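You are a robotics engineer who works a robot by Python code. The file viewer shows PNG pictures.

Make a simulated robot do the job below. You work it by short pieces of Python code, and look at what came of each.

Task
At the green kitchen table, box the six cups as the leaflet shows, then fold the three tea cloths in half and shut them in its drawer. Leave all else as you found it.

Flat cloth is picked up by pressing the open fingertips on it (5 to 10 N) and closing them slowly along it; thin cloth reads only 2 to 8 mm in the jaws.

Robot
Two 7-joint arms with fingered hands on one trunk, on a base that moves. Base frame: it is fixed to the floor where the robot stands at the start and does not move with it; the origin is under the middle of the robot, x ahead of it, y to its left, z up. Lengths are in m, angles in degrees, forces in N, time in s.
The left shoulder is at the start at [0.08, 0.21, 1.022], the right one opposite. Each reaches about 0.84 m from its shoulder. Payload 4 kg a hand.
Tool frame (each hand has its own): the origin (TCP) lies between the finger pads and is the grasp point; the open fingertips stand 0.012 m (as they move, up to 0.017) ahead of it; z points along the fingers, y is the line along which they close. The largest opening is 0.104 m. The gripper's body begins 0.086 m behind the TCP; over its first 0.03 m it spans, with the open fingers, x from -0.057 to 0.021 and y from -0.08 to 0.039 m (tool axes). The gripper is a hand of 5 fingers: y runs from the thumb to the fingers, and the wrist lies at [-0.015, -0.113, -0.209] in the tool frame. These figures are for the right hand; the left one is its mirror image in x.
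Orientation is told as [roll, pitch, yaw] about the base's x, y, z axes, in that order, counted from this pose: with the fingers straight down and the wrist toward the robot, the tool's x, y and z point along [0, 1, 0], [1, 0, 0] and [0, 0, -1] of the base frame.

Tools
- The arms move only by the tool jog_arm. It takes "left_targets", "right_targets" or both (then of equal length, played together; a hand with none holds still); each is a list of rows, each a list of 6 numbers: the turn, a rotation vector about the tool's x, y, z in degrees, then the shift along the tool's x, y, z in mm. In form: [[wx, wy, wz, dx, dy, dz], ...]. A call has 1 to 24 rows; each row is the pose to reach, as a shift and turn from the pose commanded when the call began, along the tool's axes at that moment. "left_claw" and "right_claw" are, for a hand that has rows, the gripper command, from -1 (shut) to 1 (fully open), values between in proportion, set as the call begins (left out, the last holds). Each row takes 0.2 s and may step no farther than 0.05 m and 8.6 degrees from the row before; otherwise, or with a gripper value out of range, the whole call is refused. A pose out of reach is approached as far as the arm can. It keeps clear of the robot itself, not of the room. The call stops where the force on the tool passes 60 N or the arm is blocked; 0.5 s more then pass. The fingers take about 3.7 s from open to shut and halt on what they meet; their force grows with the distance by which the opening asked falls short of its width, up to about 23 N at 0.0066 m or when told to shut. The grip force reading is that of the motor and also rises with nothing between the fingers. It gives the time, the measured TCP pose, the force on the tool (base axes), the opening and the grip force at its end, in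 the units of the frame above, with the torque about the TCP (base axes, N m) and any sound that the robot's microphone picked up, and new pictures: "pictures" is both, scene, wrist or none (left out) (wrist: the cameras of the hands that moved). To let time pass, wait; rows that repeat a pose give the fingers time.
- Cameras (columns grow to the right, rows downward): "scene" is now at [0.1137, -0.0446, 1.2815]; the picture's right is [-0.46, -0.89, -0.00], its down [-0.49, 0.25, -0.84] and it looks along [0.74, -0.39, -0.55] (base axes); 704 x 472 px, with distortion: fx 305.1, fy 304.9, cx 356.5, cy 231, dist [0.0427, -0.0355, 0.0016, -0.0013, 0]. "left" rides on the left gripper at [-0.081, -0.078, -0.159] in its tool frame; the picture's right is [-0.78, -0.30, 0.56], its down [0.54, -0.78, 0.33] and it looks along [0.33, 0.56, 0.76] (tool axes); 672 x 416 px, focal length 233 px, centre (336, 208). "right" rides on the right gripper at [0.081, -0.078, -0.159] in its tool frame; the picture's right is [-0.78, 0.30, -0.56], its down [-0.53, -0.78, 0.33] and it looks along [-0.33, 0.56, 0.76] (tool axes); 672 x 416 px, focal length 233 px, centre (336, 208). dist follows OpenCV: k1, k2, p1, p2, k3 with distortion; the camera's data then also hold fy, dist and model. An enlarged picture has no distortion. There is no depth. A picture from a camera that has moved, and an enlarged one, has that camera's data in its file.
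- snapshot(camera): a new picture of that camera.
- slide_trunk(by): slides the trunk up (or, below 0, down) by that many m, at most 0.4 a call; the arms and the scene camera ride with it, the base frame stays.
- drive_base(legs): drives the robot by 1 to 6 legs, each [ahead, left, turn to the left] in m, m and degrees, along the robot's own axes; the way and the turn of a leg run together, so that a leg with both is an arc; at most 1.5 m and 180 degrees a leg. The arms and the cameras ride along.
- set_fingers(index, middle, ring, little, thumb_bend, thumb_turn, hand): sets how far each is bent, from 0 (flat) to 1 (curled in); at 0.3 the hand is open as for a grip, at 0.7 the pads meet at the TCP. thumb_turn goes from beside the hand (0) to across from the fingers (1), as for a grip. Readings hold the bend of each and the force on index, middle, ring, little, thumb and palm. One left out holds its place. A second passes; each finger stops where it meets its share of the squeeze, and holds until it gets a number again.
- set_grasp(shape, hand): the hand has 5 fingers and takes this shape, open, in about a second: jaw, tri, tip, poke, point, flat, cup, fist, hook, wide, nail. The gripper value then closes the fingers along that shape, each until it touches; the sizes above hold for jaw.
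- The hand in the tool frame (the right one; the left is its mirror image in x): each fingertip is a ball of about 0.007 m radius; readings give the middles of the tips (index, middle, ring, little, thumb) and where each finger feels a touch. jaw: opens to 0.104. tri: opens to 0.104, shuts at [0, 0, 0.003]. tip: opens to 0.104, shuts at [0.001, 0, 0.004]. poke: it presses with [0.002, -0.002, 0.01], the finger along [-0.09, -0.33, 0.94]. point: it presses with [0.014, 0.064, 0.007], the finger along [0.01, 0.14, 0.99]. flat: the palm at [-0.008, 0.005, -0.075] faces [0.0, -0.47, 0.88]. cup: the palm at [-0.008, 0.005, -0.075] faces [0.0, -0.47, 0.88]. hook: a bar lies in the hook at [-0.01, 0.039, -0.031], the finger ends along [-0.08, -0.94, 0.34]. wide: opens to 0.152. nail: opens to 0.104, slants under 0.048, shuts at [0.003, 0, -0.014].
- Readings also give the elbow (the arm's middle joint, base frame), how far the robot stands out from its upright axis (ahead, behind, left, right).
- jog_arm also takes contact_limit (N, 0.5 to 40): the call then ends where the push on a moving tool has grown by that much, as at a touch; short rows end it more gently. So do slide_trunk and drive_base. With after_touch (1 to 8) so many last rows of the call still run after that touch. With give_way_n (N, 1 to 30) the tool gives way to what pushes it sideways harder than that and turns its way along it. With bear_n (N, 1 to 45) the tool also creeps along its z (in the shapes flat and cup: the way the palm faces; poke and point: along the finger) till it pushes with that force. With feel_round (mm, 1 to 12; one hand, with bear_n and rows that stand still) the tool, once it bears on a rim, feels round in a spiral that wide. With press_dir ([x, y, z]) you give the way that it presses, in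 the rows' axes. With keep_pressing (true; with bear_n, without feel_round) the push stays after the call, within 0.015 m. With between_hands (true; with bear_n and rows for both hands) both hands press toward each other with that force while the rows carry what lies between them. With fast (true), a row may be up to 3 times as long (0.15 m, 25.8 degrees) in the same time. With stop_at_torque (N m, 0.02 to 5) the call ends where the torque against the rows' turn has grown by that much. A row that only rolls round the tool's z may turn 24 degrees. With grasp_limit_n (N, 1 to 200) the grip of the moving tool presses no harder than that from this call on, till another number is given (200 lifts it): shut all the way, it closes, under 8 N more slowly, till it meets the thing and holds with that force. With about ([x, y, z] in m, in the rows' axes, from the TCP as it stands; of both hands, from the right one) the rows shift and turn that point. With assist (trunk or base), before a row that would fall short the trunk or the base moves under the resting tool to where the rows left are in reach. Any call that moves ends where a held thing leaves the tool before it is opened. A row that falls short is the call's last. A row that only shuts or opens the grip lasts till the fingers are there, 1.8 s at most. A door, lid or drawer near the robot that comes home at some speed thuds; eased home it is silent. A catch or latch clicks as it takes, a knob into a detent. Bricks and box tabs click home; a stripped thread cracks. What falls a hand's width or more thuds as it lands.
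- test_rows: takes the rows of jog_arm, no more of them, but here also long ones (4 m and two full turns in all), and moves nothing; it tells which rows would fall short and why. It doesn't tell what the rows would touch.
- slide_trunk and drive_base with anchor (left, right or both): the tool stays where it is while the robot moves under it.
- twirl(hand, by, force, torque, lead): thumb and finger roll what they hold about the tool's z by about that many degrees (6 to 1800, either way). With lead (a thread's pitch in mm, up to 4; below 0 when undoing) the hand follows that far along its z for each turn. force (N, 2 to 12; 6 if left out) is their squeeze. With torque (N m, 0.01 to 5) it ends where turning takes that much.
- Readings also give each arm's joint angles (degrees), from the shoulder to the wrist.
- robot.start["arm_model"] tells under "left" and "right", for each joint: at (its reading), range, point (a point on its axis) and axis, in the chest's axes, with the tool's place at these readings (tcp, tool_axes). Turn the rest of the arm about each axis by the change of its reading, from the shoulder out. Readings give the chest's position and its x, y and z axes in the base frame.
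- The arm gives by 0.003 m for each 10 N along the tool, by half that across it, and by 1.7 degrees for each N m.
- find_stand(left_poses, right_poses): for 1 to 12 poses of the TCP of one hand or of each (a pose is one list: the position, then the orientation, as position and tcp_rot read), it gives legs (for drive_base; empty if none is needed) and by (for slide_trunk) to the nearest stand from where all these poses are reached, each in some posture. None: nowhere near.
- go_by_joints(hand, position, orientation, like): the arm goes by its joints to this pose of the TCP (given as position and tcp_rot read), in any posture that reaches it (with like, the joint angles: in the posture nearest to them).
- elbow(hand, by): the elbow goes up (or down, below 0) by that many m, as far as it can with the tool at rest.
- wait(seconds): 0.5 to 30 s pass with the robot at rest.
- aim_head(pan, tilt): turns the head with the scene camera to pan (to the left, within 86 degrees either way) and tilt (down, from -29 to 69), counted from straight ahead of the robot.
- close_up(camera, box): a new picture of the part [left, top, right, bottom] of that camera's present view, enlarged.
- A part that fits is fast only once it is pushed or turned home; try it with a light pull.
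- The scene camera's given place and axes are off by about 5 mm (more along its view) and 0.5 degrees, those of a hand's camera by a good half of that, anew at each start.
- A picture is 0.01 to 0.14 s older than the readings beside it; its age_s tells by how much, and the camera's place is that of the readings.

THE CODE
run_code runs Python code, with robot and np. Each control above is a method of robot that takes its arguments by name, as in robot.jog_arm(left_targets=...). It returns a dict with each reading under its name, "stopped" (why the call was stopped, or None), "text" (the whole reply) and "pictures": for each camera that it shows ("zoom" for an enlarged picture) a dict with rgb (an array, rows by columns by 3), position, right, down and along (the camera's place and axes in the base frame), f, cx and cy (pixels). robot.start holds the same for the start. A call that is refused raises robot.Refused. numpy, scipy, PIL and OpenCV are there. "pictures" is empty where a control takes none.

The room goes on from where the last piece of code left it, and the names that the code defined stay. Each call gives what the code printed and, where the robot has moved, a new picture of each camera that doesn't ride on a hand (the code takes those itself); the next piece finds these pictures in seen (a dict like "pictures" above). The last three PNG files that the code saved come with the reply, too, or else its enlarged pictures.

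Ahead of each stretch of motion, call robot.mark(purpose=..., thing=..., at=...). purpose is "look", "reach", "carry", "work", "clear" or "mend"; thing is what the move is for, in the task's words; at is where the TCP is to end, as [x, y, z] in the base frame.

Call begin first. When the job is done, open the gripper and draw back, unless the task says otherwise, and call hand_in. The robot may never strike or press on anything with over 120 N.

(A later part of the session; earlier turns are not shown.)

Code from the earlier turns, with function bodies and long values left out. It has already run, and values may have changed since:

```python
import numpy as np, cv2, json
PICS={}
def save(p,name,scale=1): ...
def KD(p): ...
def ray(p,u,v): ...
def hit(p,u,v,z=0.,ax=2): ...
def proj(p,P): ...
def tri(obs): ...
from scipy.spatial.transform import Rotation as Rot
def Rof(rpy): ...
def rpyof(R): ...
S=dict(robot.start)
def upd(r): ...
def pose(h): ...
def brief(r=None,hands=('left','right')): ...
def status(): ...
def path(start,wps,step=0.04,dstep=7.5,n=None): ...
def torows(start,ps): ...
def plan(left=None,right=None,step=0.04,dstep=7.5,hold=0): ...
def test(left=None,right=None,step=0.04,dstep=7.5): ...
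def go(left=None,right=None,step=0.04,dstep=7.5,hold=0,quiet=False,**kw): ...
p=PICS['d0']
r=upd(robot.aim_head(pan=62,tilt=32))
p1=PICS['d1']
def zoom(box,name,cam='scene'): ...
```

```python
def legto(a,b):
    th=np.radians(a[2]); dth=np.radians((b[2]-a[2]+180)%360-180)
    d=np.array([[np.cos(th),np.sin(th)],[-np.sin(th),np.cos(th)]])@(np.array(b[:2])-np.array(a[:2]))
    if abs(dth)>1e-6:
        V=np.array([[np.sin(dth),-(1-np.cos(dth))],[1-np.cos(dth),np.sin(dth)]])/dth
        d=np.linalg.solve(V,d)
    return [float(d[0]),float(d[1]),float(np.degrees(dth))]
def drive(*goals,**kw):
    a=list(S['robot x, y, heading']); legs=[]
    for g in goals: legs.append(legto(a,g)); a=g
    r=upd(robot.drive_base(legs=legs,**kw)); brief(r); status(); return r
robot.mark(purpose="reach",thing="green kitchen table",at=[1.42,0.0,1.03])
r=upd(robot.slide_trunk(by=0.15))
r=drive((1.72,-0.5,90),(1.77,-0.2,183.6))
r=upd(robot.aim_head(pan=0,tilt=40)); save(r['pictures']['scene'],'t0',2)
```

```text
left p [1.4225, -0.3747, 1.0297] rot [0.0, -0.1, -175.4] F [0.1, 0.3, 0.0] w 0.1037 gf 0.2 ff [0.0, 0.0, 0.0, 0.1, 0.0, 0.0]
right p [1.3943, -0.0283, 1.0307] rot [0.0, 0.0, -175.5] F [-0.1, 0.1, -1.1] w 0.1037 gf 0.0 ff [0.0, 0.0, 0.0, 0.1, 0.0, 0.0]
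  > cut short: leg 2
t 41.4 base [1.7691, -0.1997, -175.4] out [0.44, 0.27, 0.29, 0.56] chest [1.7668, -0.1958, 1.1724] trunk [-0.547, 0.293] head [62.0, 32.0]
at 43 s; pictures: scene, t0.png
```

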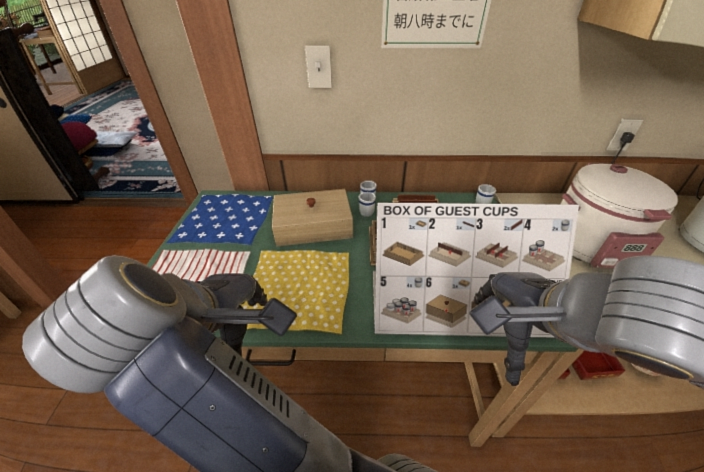

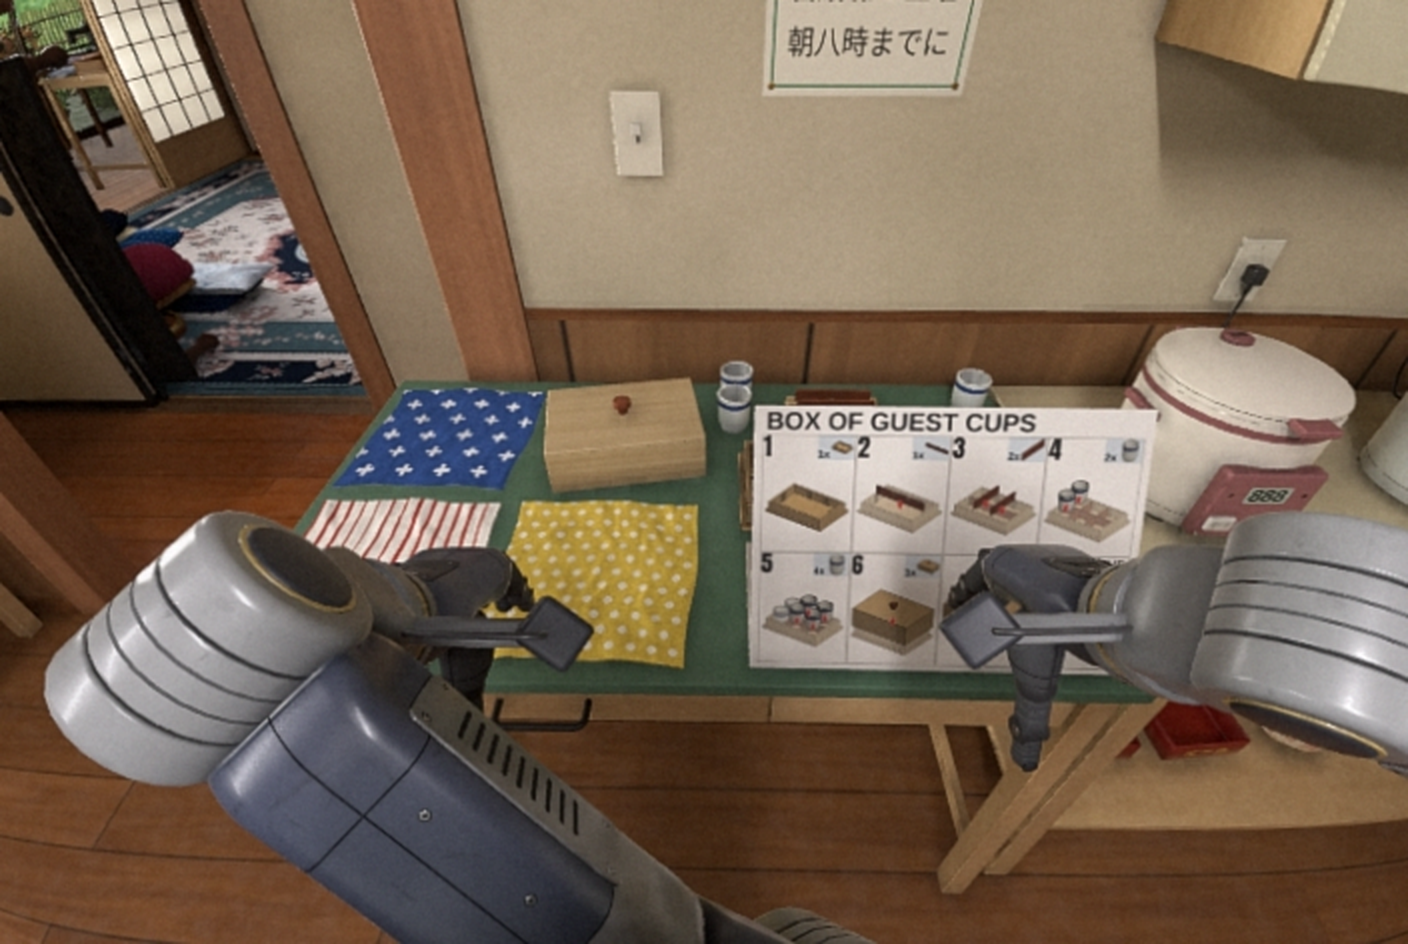

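```python
t0=PICS['t0']
zoom([372,200,482,280],'z1');zoom([470,200,580,280],'z2');zoom([372,268,482,342],'z3')
```

```text
at 43 s; pictures: z1.png, z2.png, z3.png
```

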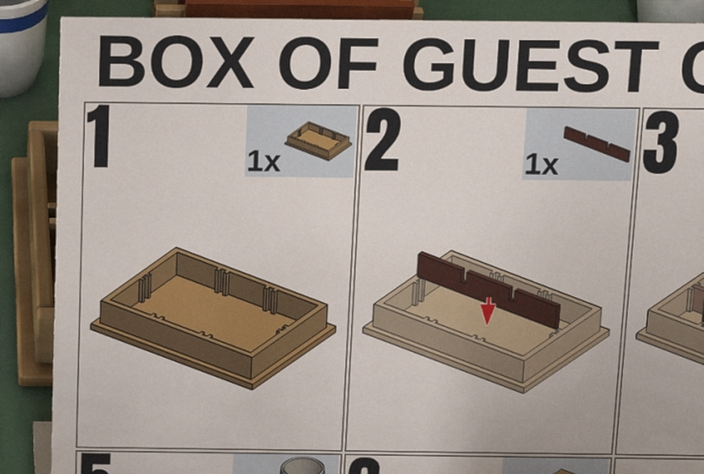

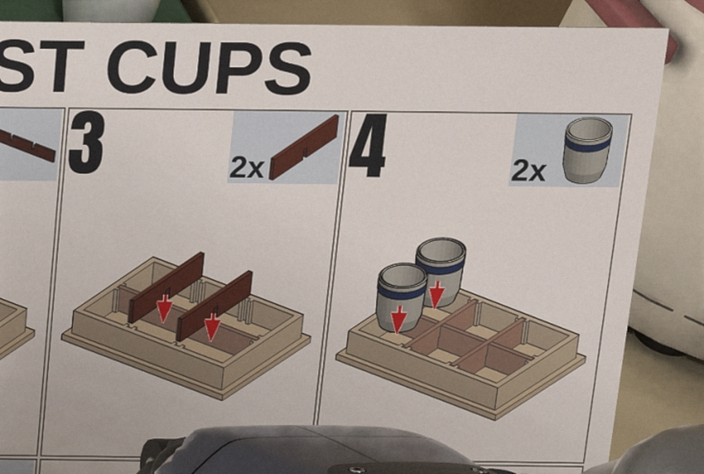

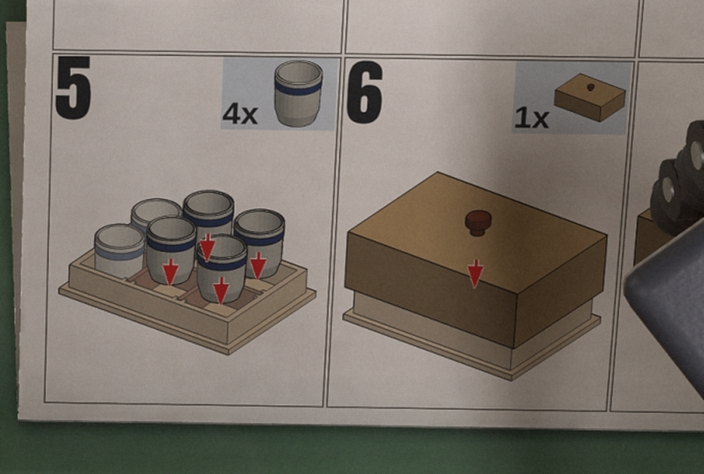

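```python
def T2(a,b): 
    X,e=tri([(p1,a[0]/2,a[1]/2),(t0,b[0]/2,b[1]/2)]); return X,np.round(e[0],4)
pts={'back left corner':((237,498),(402,381)),'leaf TL':((762,262),(755,405)),'leaf TR':((878,221),(1158,409)),'leaf BL':((834,437),(749,667)),
'knob':((572,366),(622,402)),'yel FR':((809,462),(684,667)),'yel BR':((683,411),(698,505)),'yel BL':((568,476),(524,500)),'red BR':((553,486),(501,503)),'blue FR':((533,481),(502,490)),'blue BR':((437,428),(544,392)),
'cupA':((593,333),(737,368)),'cupB':((619,343),(735,392)),'cupC':((722,287),(973,375)),'lid FL top':((566,420),(543,455)),'lid FR top':((655,361),(705,433)),'lid BL top':((485,397),(547,390)),'leg':((874,627),(950,893))}
for k,(a,b) in pts.items(): print(k,*T2(a,b))
print([hit(t0,u/2,v/2,0.783) for u,v in[(500,681),(749,684),(1000,689),(1140,693),(402,381),(700,384),(990,386)]])
```

```text
back left corner [ 0.7077 -0.874   0.7869] 0.0014
leaf TL [ 1.1073 -0.2051  1.0491] 0.0016
leaf TR [1.0722 0.2225 1.043 ] 0.0013
leaf BL [ 1.2609 -0.1968  0.7963] 0.003
knob [ 0.8764 -0.411   0.8824] 0.0004
yel FR [ 1.2621 -0.2712  0.7855] 0.0015
yel BR [ 1.0027 -0.2812  0.7914] 0.0
yel BL [ 1.0126 -0.5403  0.789 ] 0.002
red BR [ 1.0209 -0.5721  0.79  ] 0.0009
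blue FR [ 0.9887 -0.5825  0.7882] 0.0009
blue BR [ 0.7311 -0.5934  0.7914] 0.0027
cupA [ 0.7169 -0.2397  0.8546] 0.0002
cupB [ 0.7932 -0.239   0.8534] 0.0011
cupC [0.7125 0.1654 0.8579] 0.0006
lid FL top [ 0.9829 -0.5084  0.8571] 0.0007
lid FR top [ 0.9306 -0.2764  0.8671] 0.003
lid BL top [ 0.827  -0.547   0.8618] 0.0021
leg [ 1.2243  0.2243 -0.0021] 0.0039
[array([ 1.2953, -0.4766,  0.783 ]), array([ 1.2774, -0.1955,  0.783 ]), array([1.2593, 0.0844, 0.783 ]), array([1.2509, 0.2379, 0.783 ]), array([ 0.6993, -0.8797,  0.783 ]), array([ 0.6628, -0.3118,  0.783 ]), array([0.6267, 0.2368, 0.783 ])]
at 43 s; pictures: none, as the robot has not moved
```

```python
TH=183.56; O=np.array([1.277,-0.2,0.]); RT=Rot.from_euler('z',TH,degrees=True).as_matrix()
def W(P): return O+RT@np.array(P,float)      # table -> world
def Tb(P): return (np.array(P,float)-O)@RT    # world -> table
def RW(r,p,y): return RT@Rof([r,p,y])
def stand(X,Y,h=0): w=W([X,Y,0]); return (w[0],w[1],TH+h)
def tpose(h):
    p,R=pose(h); return Tb(p),rpyof(RT.T@R)
def tbase():
    b=S['robot x, y, heading']; q=Tb([b[0],b[1],0]); return q[0],q[1],(b[2]-TH+180)%360-180
def thit(p,u,v,z): return Tb(hit(p,u,v,z))
def ttri(obs):
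    X,e=tri(obs); return Tb(X),np.round(e,4)
for k,(a,b) in pts.items(): print(k,Tb(T2(a,b)[0]))
print(tbase())
robot.mark(purpose="look",thing="tray, dividers and cups behind the leaflet",at=list(W([0.0,-0.08,1.31])))
r=upd(robot.slide_trunk(by=0.28))
r=drive(stand(-0.36,0.12))
r=upd(robot.aim_head(pan=-15,tilt=58)); save(r['pictures']['scene'],'t1',2)
```

```text
back left corner [0.6101 0.6374 0.7869]
leaf TL [ 0.1697 -0.0054  1.0491]
leaf TR [ 0.1781 -0.4344  1.043 ]
leaf BL [ 0.0159 -0.0042  0.7963]
knob [0.4129 0.1857 0.8824]
yel FR [0.0193 0.0702 0.7855]
yel BR [0.2788 0.064  0.7914]
yel BL [0.285  0.3232 0.789 ]
red BR [0.2787 0.3554 0.79  ]
blue FR [0.3115 0.3639 0.7882]
blue BR [0.5693 0.3587 0.7914]
cupA [0.5614 0.0048 0.8546]
cupB [0.4853 0.0088 0.8534]
cupC [ 0.5408 -0.3997  0.8579]
lid FL top [0.3127 0.2895 0.8571]
lid FR top [0.3504 0.0547 0.8671]
lid BL top [0.4707 0.3184 0.8618]
leg [ 0.0262 -0.4268 -0.0021]
(np.float64(-0.49117524259401624), np.float64(0.030157106338460155), 1.0399999999999636)
left p [1.2918, -0.4672, 1.3088] rot [-0.1, 0.0, -176.7] F [0.1, 0.2, 0.4] w 0.1037 gf 0.1 ff [0.0, 0.0, 0.0, 0.0, 0.1, 0.0]
right p [1.2712, -0.1203, 1.31] rot [0.0, 0.1, -176.8] F [-0.2, -0.6, -0.6] w 0.1037 gf 0.1 ff [0.0, 0.0, 0.1, 0.0, 0.1, 0.1]
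t 49.2 base [1.6454, -0.2959, -176.7] out [0.44, 0.27, 0.29, 0.56] chest [1.6394, -0.2962, 1.452] trunk [-0.827, 0.013] head [0.1, 40.0]
at 50 s; pictures: scene, t1.png
```

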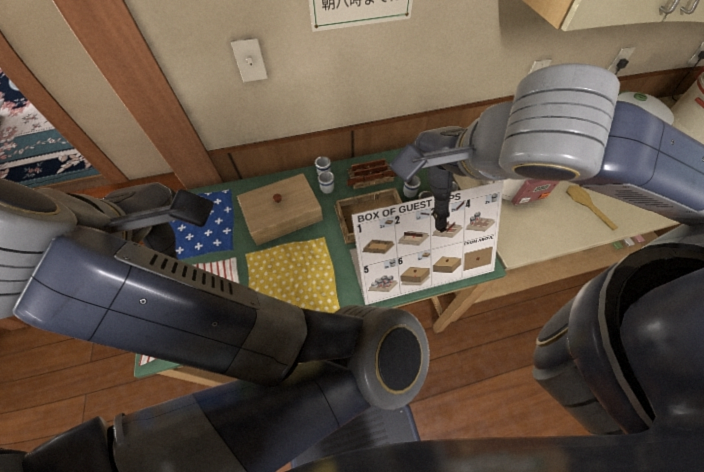

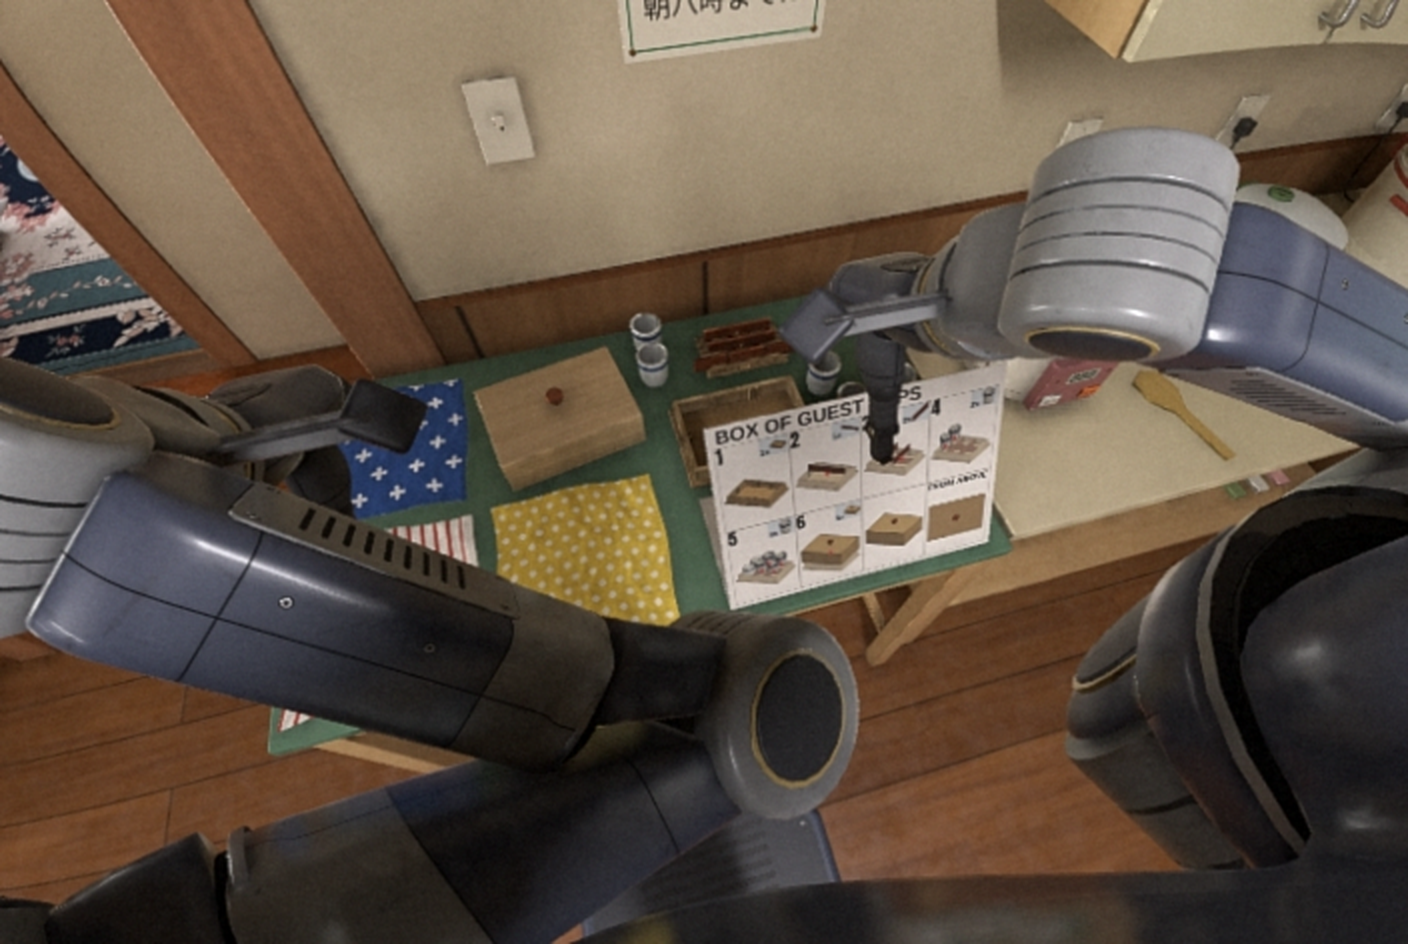

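```python
t1=PICS['t1']
zoom([305,145,435,255],'z_t1')
for c in('left','right'):
    q=robot.snapshot(camera=c)['pictures'][c]; save(q,'w_'+c+'1',2); print(c,Tb(q['position']))
print(Tb(t1['position']))
```

```text
left [-0.0787  0.186   1.4685]
right [-0.0789 -0.0001  1.4687]
[-0.2592  0.098   1.6758]
at 50 s; pictures: z_t1.png, w_left1.png, w_right1.png
```

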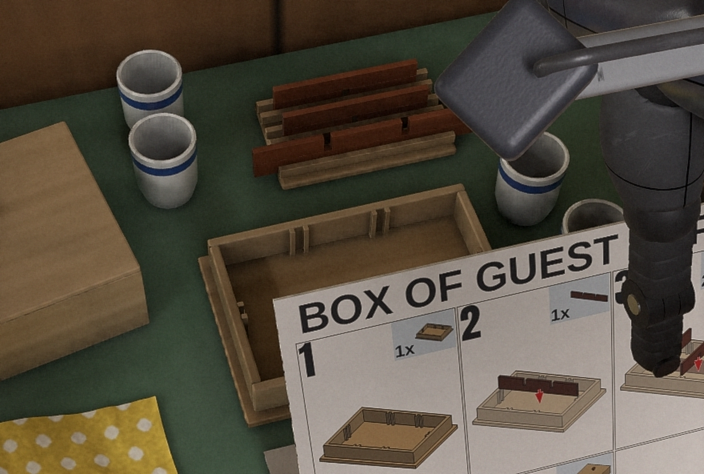

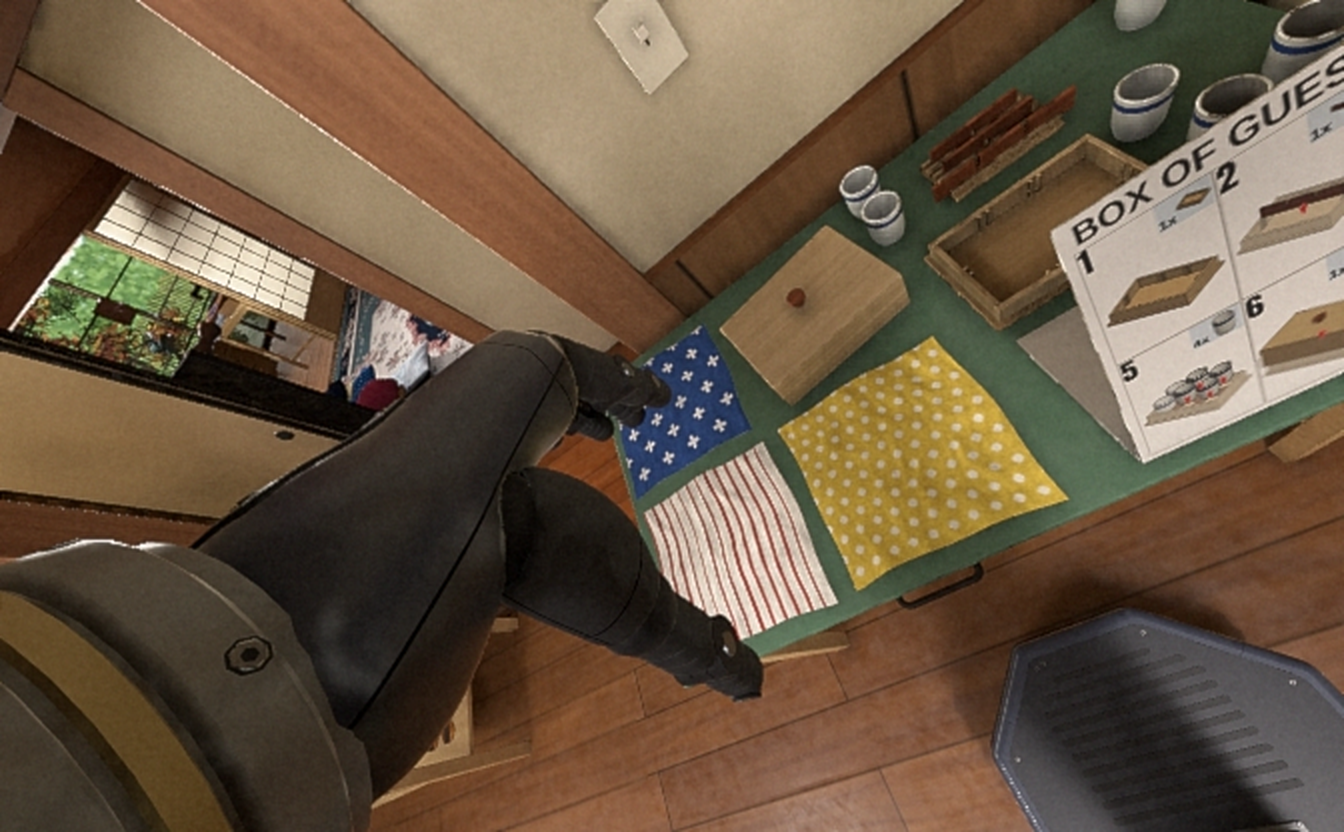

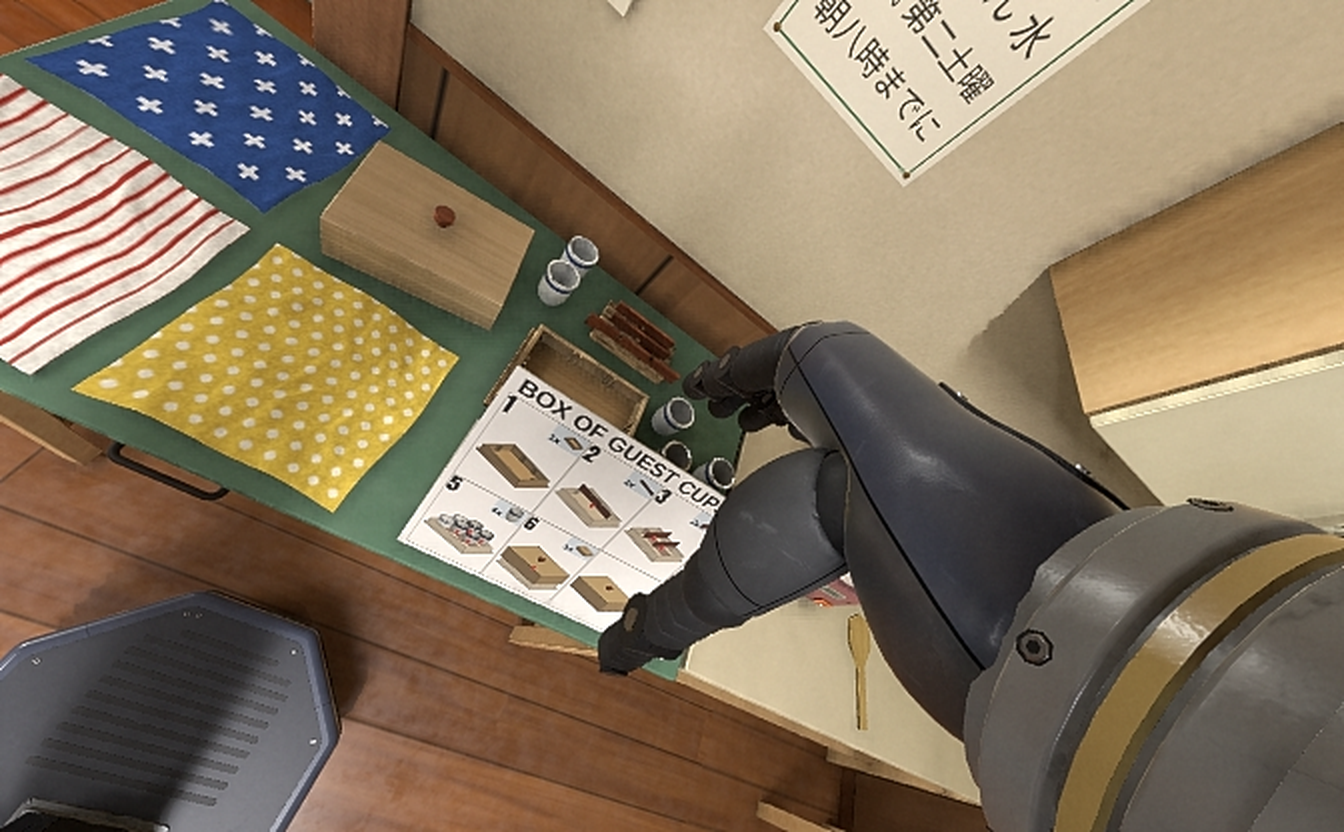

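```python
wl1=PICS['w_left1']; wr1=PICS['w_right1']
zl=zoom([450,30,590,170],'zl1','left'); zl2=zoom([540,0,672,90],'zl2','left'); zr=zoom([235,110,385,255],'zr1','right')
print({k:v for k,v in zl.items() if k!='rgb'},zl['rgb'].shape)
```

```text
{'position': array([ 1.3671, -0.3808,  1.4685]), 'right': array([ 0.25  ,  0.7926, -0.5561]), 'down': array([ 0.8063, -0.4884, -0.3337]), 'along': array([-0.5361, -0.365 , -0.7612]), 'f': 693.3, 'cx': -210.7, 'cy': 528.9, 'age_s': 0.024} (416, 672, 3)
at 50 s; pictures: zl1.png, zl2.png, zr1.png
```

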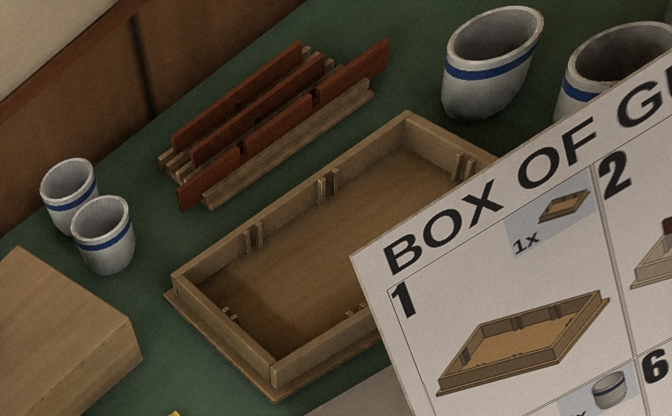

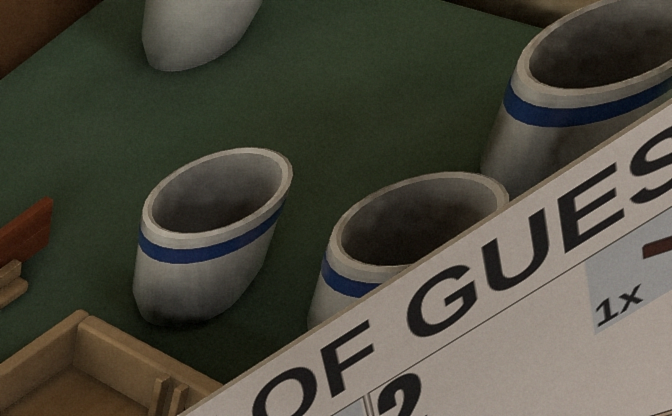

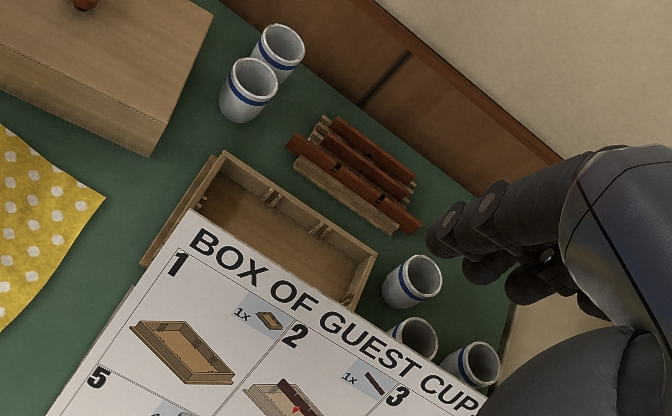

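```python
zp=PICS['z_parts']; zt=PICS['z_t1']; zb=PICS['z_box']
F={'tray BL':[(zp,274,274),(zt,207,241),(zl,171,275),(zr,224,150)],
'tray BR':[(zp,452,188),(zt,462,184),(zl,408,110),(zr,377,251)],
'tray FL':[(zp,436,324),(zt,251,385),(zl,272,365)],
'plate FL':[(zp,443,379),(zt,249,424),(zl,277,398)],
'plate BL':[(zp,259,316),(zt,198,258),(zl,163,293),(zr,212,155)],
'long L':[(zp,244,223),(zt,253,149),(zl,177,189),(zr,296,133)],
'long R':[(zp,406,153),(zl,389,38),(zr,422,222)],
's1 L':[(zp,241,200),(zt,283,113),(zl,190,155)],'s1 R':[(zp,352,157),(zt,430,83),(zl,324,53)],
's2 L':[(zp,214,192),(zt,273,87),(zl,171,138)],'s2 R':[(zp,323,149),(zt,416,60),(zl,300,40)],
'cupA':[(zp,98,194),(zt,150,73),(zl,66,182),(zr,283,45)],
'cupB':[(zp,163,218),(zt,163,138),(zl,100,221),(zr,254,80)],
'cupD':[(zp,500,141),(zl,495,36),(zl2,218,192),(zr,422,276)],
'cupE':[(zp,598,155),(zl2,417,225),(zr,414,342),(zt,595,225)],
'cupF':[(zl2,625,35),(zr,479,364)],
'cupC':[(zp,438,73),(t0,973/2,375/2)],
'lid FR top':[(zp,254,266),(zt,141,268),(zl,127,316),(zr,167,123)],
'lid BR top':[(zp,58,224),(zt,64,122),(zl,18,245),(zr,213,14)],
'lid FR bot':[(zp,260,370),(zt,148,323),(zl,143,357),(zr,149,157)],
'leaf TL':[(zt,272,299),(zl,349,256),(zr,190,208)],
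'foot':[(zp,476,394),(zt,265,450),(zr,133,285)]}
for k,o in F.items(): print(k,*ttri(o))
```

```text
tray BL [ 0.391  -0.0102  0.8246] [0.0036 0.0054 0.0083 0.0038]
tray BR [ 0.3904 -0.2261  0.8289] [0.0033 0.0034 0.0093 0.0043]
tray FL [ 0.2451 -0.0095  0.828 ] [0.0026 0.005  0.0074]
plate FL [ 0.2333 -0.0039  0.7921] [0.0036 0.0049 0.0083]
plate BL [ 0.401  -0.003   0.7913] [0.004  0.0055 0.008  0.0031]
long L [ 0.4749 -0.0696  0.8256] [0.0038 0.0051 0.0082 0.0025]
long R [ 0.4707 -0.2702  0.8288] [0.0043 0.0092 0.0052]
s1 L [ 0.5038 -0.1007  0.8274] [0.0062 0.0044 0.0104]
s1 R [ 0.5027 -0.2352  0.8283] [0.0035 0.0052 0.0085]
s2 L [ 0.5359 -0.1014  0.8277] [0.0045 0.0045 0.0089]
s2 R [ 0.5323 -0.2324  0.8301] [0.0038 0.0048 0.0084]
cupA [0.5595 0.0003 0.8492] [0.0047 0.0053 0.0088 0.0025]
cupB [0.4842 0.0051 0.8489] [0.0051 0.0053 0.0093 0.0025]
cupD [ 0.3817 -0.2874  0.8523] [0.0072 0.0057 0.0057 0.0041]
cupE [ 0.2994 -0.3034  0.8548] [0.0049 0.0089 0.0013 0.0055]
cupF [ 0.292  -0.3696  0.897 ] [0.0022 0.0022]
cupC [ 0.5395 -0.3997  0.857 ] [0.0008 0.0008]
lid FR top [0.3532 0.0503 0.8601] [0.0035 0.0038 0.0064 0.0028]
lid BR top [0.5142 0.0808 0.8614] [0.0033 0.0049 0.0083 0.0032]
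lid FR bot [0.3542 0.05   0.7829] [0.0027 0.0059 0.0083 0.0039]
leaf TL [ 0.1637 -0.0076  1.0563] [0.0042 0.0044 0.0046]
foot [ 0.2157 -0.0102  0.7831] [0.001  0.0031 0.0026]
at 50 s; pictures: none, as the robot has not moved
```

```python
from scipy.optimize import least_squares
AM=robot.start['arm_model']
def fk_chest(h,q):
    m=AM[h]; R=np.eye(3); t=np.zeros(3); P=[];A=[]
    for i in range(7):
        a=np.array(m['axis'][i]); a=a/np.linalg.norm(a); c=np.array(m['point'][i])
        P.append(R@c+t); A.append(R@a)
        Ri=Rot.from_rotvec(a*np.radians(q[i]-m['at'][i])).as_matrix()
        t=R@(c-Ri@c)+t; R=R@Ri
    Rt=Rot.from_matrix(np.array(m['tool_axes']).T).as_matrix()
    return R@np.array(m['tcp'])+t,R@Rt,np.array(P),np.array(A)
def chest(): return np.array(S['chest position']),np.array(S['chest axes']).T
def fk(h,q=None,ch=None):
    q=S[h+'_joint angles'] if q is None else q
    c,Rc=ch or chest(); p,R,P,A=fk_chest(h,q)
    return c+Rc@p,Rc@R,c+P@Rc.T,A@Rc.T
for h in('left','right'):
    p_,R_,P_,A_=fk(h); print(h,S[h+'_joint angles'],p_-pose(h)[0],rpyof(R_),P_[3],S[h+'_elbow'])
b=S['robot x, y, heading']; Rb=Rot.from_euler('z',b[2],degrees=True).as_matrix()
for z in(0.15,0.2,0.25,0.3):
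    print(z,[np.round((hit(wr1,u/2,v/2,z)-[b[0],b[1],0])@Rb,3)[:2] for u,v in[(205,592),(316,628),(340,735),(50,635),(25,805),(168,828)]])
zoom([0,330,130,416],'zcol','right')
```

```text
left [-69.5, 68.3, 54.6, 137.1, -65.7, -107.9, -46.9] [ 0.0015 -0.0016  0.0004] [  -0.0727   -0.1485 -176.7161] [ 1.48   -0.2527  1.3304] [1.481, -0.253, 1.331]
right [65.1, 84.8, -63.4, 137.9, 70.8, -98.5, 65.3] [ 0.0015 -0.0012  0.0011] [  -0.0844   -0.0542 -176.9231] [1.4266 0.1799 1.4162] [1.428, 0.18, 1.416]
0.15 [array([0.253, 0.102]), array([ 0.261, -0.103]), array([ 0.106, -0.258]), array([0.122, 0.24 ]), array([-0.082,  0.099]), array([-0.075, -0.092])]
0.2 [array([0.254, 0.094]), array([ 0.262, -0.103]), array([ 0.113, -0.253]), array([0.128, 0.226]), array([-0.068,  0.09 ]), array([-0.061, -0.093])]
0.25 [array([0.255, 0.086]), array([ 0.262, -0.104]), array([ 0.12 , -0.247]), array([0.135, 0.213]), array([-0.054,  0.082]), array([-0.048, -0.094])]
0.3 [array([0.257, 0.077]), array([ 0.263, -0.105]), array([ 0.126, -0.242]), array([0.141, 0.199]), array([-0.04 ,  0.074]), array([-0.034, -0.095])]
at 50 s; pictures: zcol.png
```

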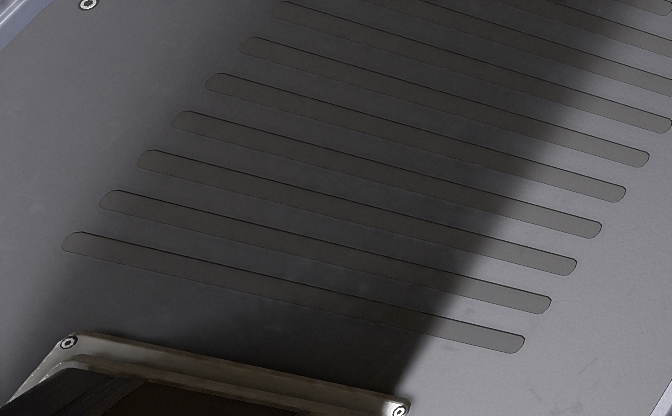

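```python
def Bw(P): return np.array([b[0],b[1],0])+Rb@np.array(P,float)
def rawtest(h,wps):
    t=robot.test_rows(**{h+'_targets':torows(pose(h),wps)})['text']
    return ' | '.join(l for l in t.split('\n') if 'fingertips at' not in l)
for z in(1.2,1.1,1.0,0.9,0.8,0.72):
    Ry=Rb@Rof([0,0,90])
    wps=[(Bw([0.4,-0.1,1.2]),Rb@Rof([0,0,45])),(Bw([0.33,0.0,z]),Ry),(Bw([-0.1,0.0,z]),Ry)]
    print(z,rawtest('right',wps)[:260])
```

```text
1.2 right hand would fall short: row 3 (row 3: the arm would meet the other arm; short by 0.34 m and 0.0 degrees; no clear posture reaches the last pose from here; it does with the base -0.071 m ahead and -0.071 to the left; with assist the robot looks for a place
1.1 right hand would fall short: row 3 (row 3: the arm would meet the other arm; short by 0.327 m and 0.0 degrees; no clear posture reaches the last pose from here; it does with the base -0.071 m ahead and 0.071 to the left; with assist the robot looks for a place
1.0 right hand would fall short: row 3 (row 3: joint 3 at its end (1 is at the shoulder); short by 0.251 m and 0.0 degrees; no clear posture reaches the last pose from here; it does with the base -0.071 m ahead and 0.071 to the left; with assist the robot looks fo
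0.9 right hand would fall short: row 3 (row 3: joint 3 at its end (1 is at the shoulder); short by 0.284 m and 0.0 degrees; no clear posture reaches the last pose from here; it does with the base -0.071 m ahead and 0.071 to the left; with assist the robot looks fo
0.8 right hand would fall short: row 3 (row 3: joint 3 at its end (1 is at the shoulder); short by 0.279 m and 0.0 degrees; no clear posture reaches the last pose from here; it does with the base -0.071 m ahead and 0.071 to the left; with assist the robot looks fo
0.72 right hand would fall short: row 3 (row 3: joint 3 at its end (1 is at the shoulder); short by 0.238 m and 0.0 degrees; no clear posture reaches the last pose from here; it does with the base -0.071 m ahead and 0.071 to the left; with assist the robot looks fo
at 50 s; pictures: scene
```

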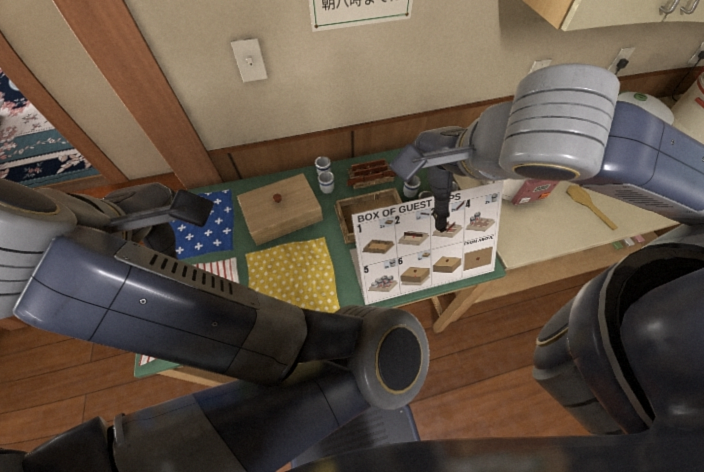

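```python
LO=np.array([r[0] for r in AM['right']['range']]); HI=np.array([r[1] for r in AM['right']['range']])
def chestT(X,Y,Z,h=0):   # chest pose in table frame
    return np.array([X,Y,Z]),Rot.from_euler('z',h,degrees=True).as_matrix()
def chest_now_T():
    c,Rc=chest(); return Tb(c),RT.T@Rc
def ik(h,p,R,ch,q0,wq=0.0,iters=60):
    """damped least squares, min-norm from q0 (table frame)"""
    q=np.array(q0,float)
    for it in range(iters):
        pp,RR,P,A=fk(h,q,ch)
        e=np.concatenate([p-pp,0.3*Rot.from_matrix(R@RR.T).as_rotvec()])
        if np.linalg.norm(e)<2e-5: break
        J=np.vstack([np.cross(A,pp-P).T,0.3*A.T])
        m=np.minimum(q-LO,HI-q); w=np.clip(m/15,0.05,1)
        Jw=J*w
        dq=w*(Jw.T@np.linalg.solve(Jw@Jw.T+1e-5*np.eye(6),e))
        dq=np.degrees(dq); dq*=min(1,12/max(1e-9,np.abs(dq).max()))
        q=np.clip(q+dq,LO+0.5,HI-0.5)
    return q,np.linalg.norm(e)
# leaflet as point set (table frame)
ss,yy=np.meshgrid(np.linspace(0,1,16),np.linspace(-0.005,-0.435,30))
LEAF=np.stack([0.014+ss*0.156,yy,0.786+ss*0.268],-1).reshape(-1,3)
def armpts(h,q,ch):
    pp,RR,P,A=fk(h,q,ch); sx=1 if h=='right' else -1
    out=[]
    for t in np.linspace(0,1,7): out.append((P[1]+(P[3]-P[1])*t,0.055,'upper'))
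    for t in np.linspace(0,1,9): out.append((P[3]+(P[5]-P[3])*t,0.045,'fore'))
    out.append((P[5],0.058,'wrist'))
    hb=pp+RR@np.array([-0.018*sx,-0.02,-0.09])
    for t in np.linspace(0,1,5): out.append((P[5]+(hb-P[5])*t,0.042,'hand'))
    out.append((pp+RR@np.array([0.081*sx,-0.078,-0.159])-RR@np.array([-0.33*sx,.56,.76])*0.008,0.026,'cam'))
    return out
def clear(h,q,ch):
    best=(9,'')
    for c,r_,n in armpts(h,q,ch):
        d=np.linalg.norm(LEAF-c,axis=1).min()-r_
        if d<best[0]: best=(round(float(d),3),n+'-leaf')
        d=0.61-c[0]-r_
        if d<best[0]: best=(round(float(d),3),n+'-wall')
    return best
KEY=[('long pick',(0.473,-0.17,0.82),0),('long place',(0.318,-0.118,0.82),180),('s1 pick',(0.503,-0.168,0.82),0),('s2 pick',(0.534,-0.167,0.82),0),('s place',(0.318,-0.085,0.82),90),('s place',(0.318,-0.152,0.82),90),
('cupA',(0.56,0,0.84),45),('cupB',(0.484,0.005,0.84),90),('cupC',(0.54,-0.4,0.84),45),('cupD',(0.382,-0.287,0.84),90),('cupE',(0.3,-0.303,0.84),135),('cupF',(0.32,-0.39,0.84),135),('cell',(0.285,-0.05,0.845),135),('cell',(0.285,-0.185,0.845),135),('cell',(0.35,-0.05,0.845),135),('lid',(0.413,0.186,0.88),90)]
qr=np.array(S['right_joint angles'])
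import itertools
for X,Y,Z in[(-0.15,-0.1,1.25),(-0.15,0.05,1.25),(-0.15,0.05,1.35),(-0.12,0.1,1.3)]:
    ch=chestT(X,Y,Z); print('stand',X,Y,Z)
    qh,e=ik('right',np.array([0.3,-0.15,1.05]),Rof([0,0,60]),ch,qr,iters=200)
    for n,P,yaw in KEY:
        q=qh
        for t in np.linspace(0,1,8)[1:]:
            q,e=ik('right',np.array([0.3,-0.15,1.05])*(1-t)+t*np.array(P),Rof([0,0,60+(yaw-60)*t]),ch,q)
        print('  ',n,yaw,'err %.3f'%e,np.round(q),clear('right',q,ch),np.round(fk('right',q,ch)[2][3],2))
```

```text
stand -0.15 -0.1 1.25
   long pick 0 err 0.000 [ 18.  56. -85.  60.  27. -54.  58.] (-0.024, 'upper-leaf') [ 0.16 -0.4   1.08]
   long place 180 err 0.000 [ -13.   67.  -88.   18.  100. -101. -150.] (0.031, 'upper-leaf') [ 0.2  -0.27  1.13]
   s1 pick 0 err 0.000 [ 12.  59. -83.  50.  31. -50.  54.] (-0.014, 'upper-leaf') [ 0.17 -0.38  1.09]
   s2 pick 0 err 0.000 [  6.  62. -81.  38.  38. -45.  48.] (0.001, 'upper-leaf') [ 0.19 -0.36  1.11]
   s place 90 err 0.000 [ 24.  55. -89.  68.  87. -54. -56.] (-0.026, 'fore-leaf') [ 0.14 -0.43  1.08]
   s place 90 err 0.000 [ 36.  54. -91.  72.  89. -58. -63.] (-0.034, 'fore-leaf') [ 0.11 -0.47  1.08]
   cupA 45 err 0.087 [-24.  72. -58.   2.  86. -36. -43.] (0.044, 'upper-leaf') [ 0.19 -0.21  1.15]
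   cupB 90 err 0.076 [-22.  72. -59.   2. 101. -61. -90.] (0.046, 'upper-leaf') [ 0.2  -0.22  1.15]
   cupC 45 err 0.016 [ 19.  70. -63.   2. 102. -58. -81.] (0.031, 'hand-wall') [ 0.19 -0.42  1.14]
   cupD 90 err 0.000 [ 40.  60. -82.  53.  99. -72. -86.] (0.003, 'fore-leaf') [ 0.11 -0.49  1.1 ]
   cupE 135 err 0.000 [  39.   63.  -89.   57.  100.  -93. -118.] (0.01, 'fore-leaf') [ 0.12 -0.49  1.11]
   cupF 135 err 0.000 [  40.   66.  -88.   43.   99.  -99. -132.] (0.036, 'fore-leaf') [ 0.12 -0.5   1.13]
   cell 135 err 0.000 [  5.  62. -83.  51. 102. -79. -95.] (0.004, 'upper-leaf') [ 0.19 -0.35  1.11]
   cell 135 err 0.000 [  28.   61.  -88.   63.  100.  -85. -103.] (0.001, 'fore-leaf') [ 0.15 -0.45  1.11]
   cell 135 err 0.000 [  -8.   67.  -77.   23.  106.  -85. -110.] (0.029, 'upper-leaf') [ 0.2  -0.29  1.13]
   lid 90 err 0.102 [-41.  77. -56.   2.  96. -53. -73.] (0.064, 'upper-leaf') [ 0.16 -0.13  1.17]
stand -0.15 0.05 1.25
   long pick 0 err 0.000 [ 40.  52. -81.  65.  32. -48.  34.] (-0.036, 'fore-leaf') [ 0.1  -0.32  1.06]
   long place 180 err 0.000 [  15.   65.  -92.   39.   92. -103. -154.] (0.021, 'upper-leaf') [ 0.19 -0.25  1.13]
   s1 pick 0 err 0.000 [ 34.  55. -80.  56.  37. -45.  32.] (-0.022, 'fore-leaf') [ 0.12 -0.31  1.08]
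   s2 pick 0 err 0.000 [ 27.  59. -78.  44.  43. -42.  27.] (-0.012, 'fore-leaf') [ 0.15 -0.29  1.09]
   s place 90 err 0.000 [ 47.  52. -87.  72.  89. -67. -74.] (-0.041, 'fore-leaf') [ 0.07 -0.35  1.07]
   s place 90 err 0.000 [ 54.  53. -86.  68.  91. -72. -83.] (-0.031, 'fore-leaf') [ 0.05 -0.36  1.07]
   cupA 45 err 0.005 [ -6.  70. -63.   2.  93. -44. -55.] (0.011, 'hand-wall') [ 0.21 -0.15  1.14]
   cupB 90 err 0.016 [ -5.  70. -65.   2. 104. -71. -98.] (0.041, 'upper-leaf') [ 0.21 -0.15  1.14]
   cupC 45 err 0.129 [ 27.  75. -50.   2.  94. -63. -98.] (0.033, 'hand-wall') [ 0.18 -0.3   1.16]
   cupD 90 err 0.000 [  44.   64.  -76.   33.  100.  -85. -108.] (0.001, 'fore-leaf') [ 0.11 -0.36  1.12]
   cupE 135 err 0.000 [  47.   65.  -87.   41.   95. -103. -140.] (0.008, 'fore-leaf') [ 0.1  -0.37  1.13]
   cupF 135 err 0.008 [  33.   70.  -85.    2.   94. -106. -166.] (0.039, 'fore-leaf') [ 0.15 -0.33  1.15]
   cell 135 err 0.000 [  30.   60.  -86.   63.   98.  -88. -104.] (-0.005, 'fore-leaf') [ 0.14 -0.3   1.1 ]
   cell 135 err 0.000 [  45.   61.  -88.   60.   96.  -96. -119.] (-0.005, 'fore-leaf') [ 0.1  -0.36  1.11]
   cell 135 err 0.000 [  17.   64.  -81.   40.  101.  -91. -115.] (0.011, 'upper-leaf') [ 0.18 -0.26  1.12]
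   lid 90 err 0.000 [-11.  68. -70.  27.  97. -60. -65.] (0.032, 'upper-leaf') [ 0.2  -0.12  1.13]
stand -0.15 0.05 1.35
   long pick 0 err 0.000 [ 32.  45. -80.  45.  30. -32.  32.] (0.006, 'fore-leaf') [ 0.1  -0.29  1.14]
   long place 180 err 0.005 [  -4.   57.  -87.    4.   90.  -94. -172.] (0.075, 'fore-leaf') [ 0.18 -0.16  1.19]
   s1 pick 0 err 0.000 [ 23.  50. -79.  34.  39. -28.  28.] (0.029, 'fore-leaf') [ 0.13 -0.27  1.16]
   s2 pick 0 err 0.000 [ 12.  54. -76.  16.  57. -23.  13.] (0.054, 'hand-wall') [ 0.16 -0.23  1.17]
   s place 90 err 0.000 [ 40.  47. -91.  53.  95. -57. -89.] (0.003, 'fore-leaf') [ 0.08 -0.32  1.15]
   s place 90 err 0.000 [ 47.  48. -91.  50.  98. -63. -98.] (0.002, 'fore-leaf') [ 0.07 -0.34  1.15]
   cupA 45 err 0.102 [-11.  63. -55.   2. 100. -35. -71.] (0.037, 'hand-wall') [ 0.19 -0.13  1.21]
   cupB 90 err 0.096 [  -9.   63.  -61.    2.  107.  -62. -109.] (0.094, 'wrist-wall') [ 0.19 -0.14  1.21]
   cupC 45 err 0.201 [  24.   69.  -50.    2.  102.  -56. -109.] (0.032, 'hand-wall') [ 0.17 -0.28  1.23]
   cupD 90 err 0.016 [  28.   60.  -77.    2.  109.  -80. -128.] (0.069, 'fore-leaf') [ 0.15 -0.3   1.2 ]
   cupE 135 err 0.000 [  32.   59.  -92.   12.  101.  -93. -157.] (0.063, 'fore-leaf') [ 0.14 -0.31  1.2 ]
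   cupF 135 err 0.073 [  29.   62.  -80.    2.   89.  -95. -172.] (0.085, 'fore-leaf') [ 0.15 -0.3   1.21]
   cell 135 err 0.000 [  23.   54.  -92.   45.  100.  -78. -118.] (0.053, 'fore-leaf') [ 0.15 -0.27  1.18]
   cell 135 err 0.000 [  37.   56.  -95.   42.   99.  -86. -132.] (0.048, 'fore-leaf') [ 0.12 -0.33  1.19]
   cell 135 err 0.000 [   2.   59.  -83.   11.  107.  -85. -134.] (0.087, 'fore-leaf') [ 0.18 -0.19  1.2 ]
   lid 90 err 0.023 [-25.  64. -65.   2. 107. -54. -87.] (0.102, 'fore-leaf') [ 0.18 -0.06  1.21]
stand -0.12 0.1 1.3
   long pick 0 err 0.000 [ 49.  44. -81.  63.  31. -42.  23.] (-0.028, 'fore-leaf') [ 0.08 -0.28  1.08]
   long place 180 err 0.000 [  24.   61.  -98.   42.   89.  -98. -158.] (0.051, 'upper-leaf') [ 0.19 -0.23  1.16]
   s1 pick 0 err 0.000 [ 42.  48. -79.  55.  36. -39.  23.] (-0.015, 'fore-leaf') [ 0.11 -0.27  1.1 ]
   s2 pick 0 err 0.000 [ 34.  52. -78.  44.  43. -35.  19.] (0.005, 'fore-leaf') [ 0.14 -0.26  1.11]
   s place 90 err 0.000 [ 57.  48. -93.  69.  89. -66. -85.] (-0.024, 'fore-leaf') [ 0.06 -0.31  1.1 ]
   s place 90 err 0.000 [ 62.  50. -91.  64.  92. -72. -95.] (-0.019, 'fore-leaf') [ 0.05 -0.32  1.11]
   cupA 45 err 0.000 [  6.  61. -67.  16.  93. -41. -55.] (0.009, 'hand-wall') [ 0.21 -0.15  1.15]
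   cupB 90 err 0.000 [   4.   64.  -69.    7.  106.  -69. -102.] (0.053, 'wrist-wall') [ 0.22 -0.14  1.16]
   cupC 45 err 0.164 [  31.   72.  -50.    2.   97.  -62. -107.] (0.025, 'hand-wall') [ 0.19 -0.27  1.2 ]
   cupD 90 err 0.000 [  44.   62.  -78.   20.  103.  -85. -122.] (0.036, 'fore-leaf') [ 0.13 -0.31  1.16]
   cupE 135 err 0.000 [  49.   63.  -92.   32.   94.  -99. -152.] (0.038, 'fore-leaf') [ 0.12 -0.32  1.16]
   cupF 135 err 0.030 [  37.   66.  -85.    2.   90. -101. -172.] (0.066, 'fore-leaf') [ 0.17 -0.29  1.18]
   cell 135 err 0.000 [  40.   55.  -94.   65.   95.  -85. -111.] (0.018, 'fore-leaf') [ 0.13 -0.28  1.13]
   cell 135 err 0.000 [  53.   58.  -94.   58.   94.  -93. -129.] (0.021, 'fore-leaf') [ 0.1  -0.32  1.15]
   cell 135 err 0.000 [  26.   59.  -87.   44.   99.  -88. -121.] (0.039, 'upper-leaf') [ 0.18 -0.24  1.15]
   lid 90 err 0.000 [  1.  60. -76.  42.  93. -56. -63.] (0.049, 'upper-leaf') [ 0.22 -0.13  1.15]
at 50 s; pictures: none, as the robot has not moved
```

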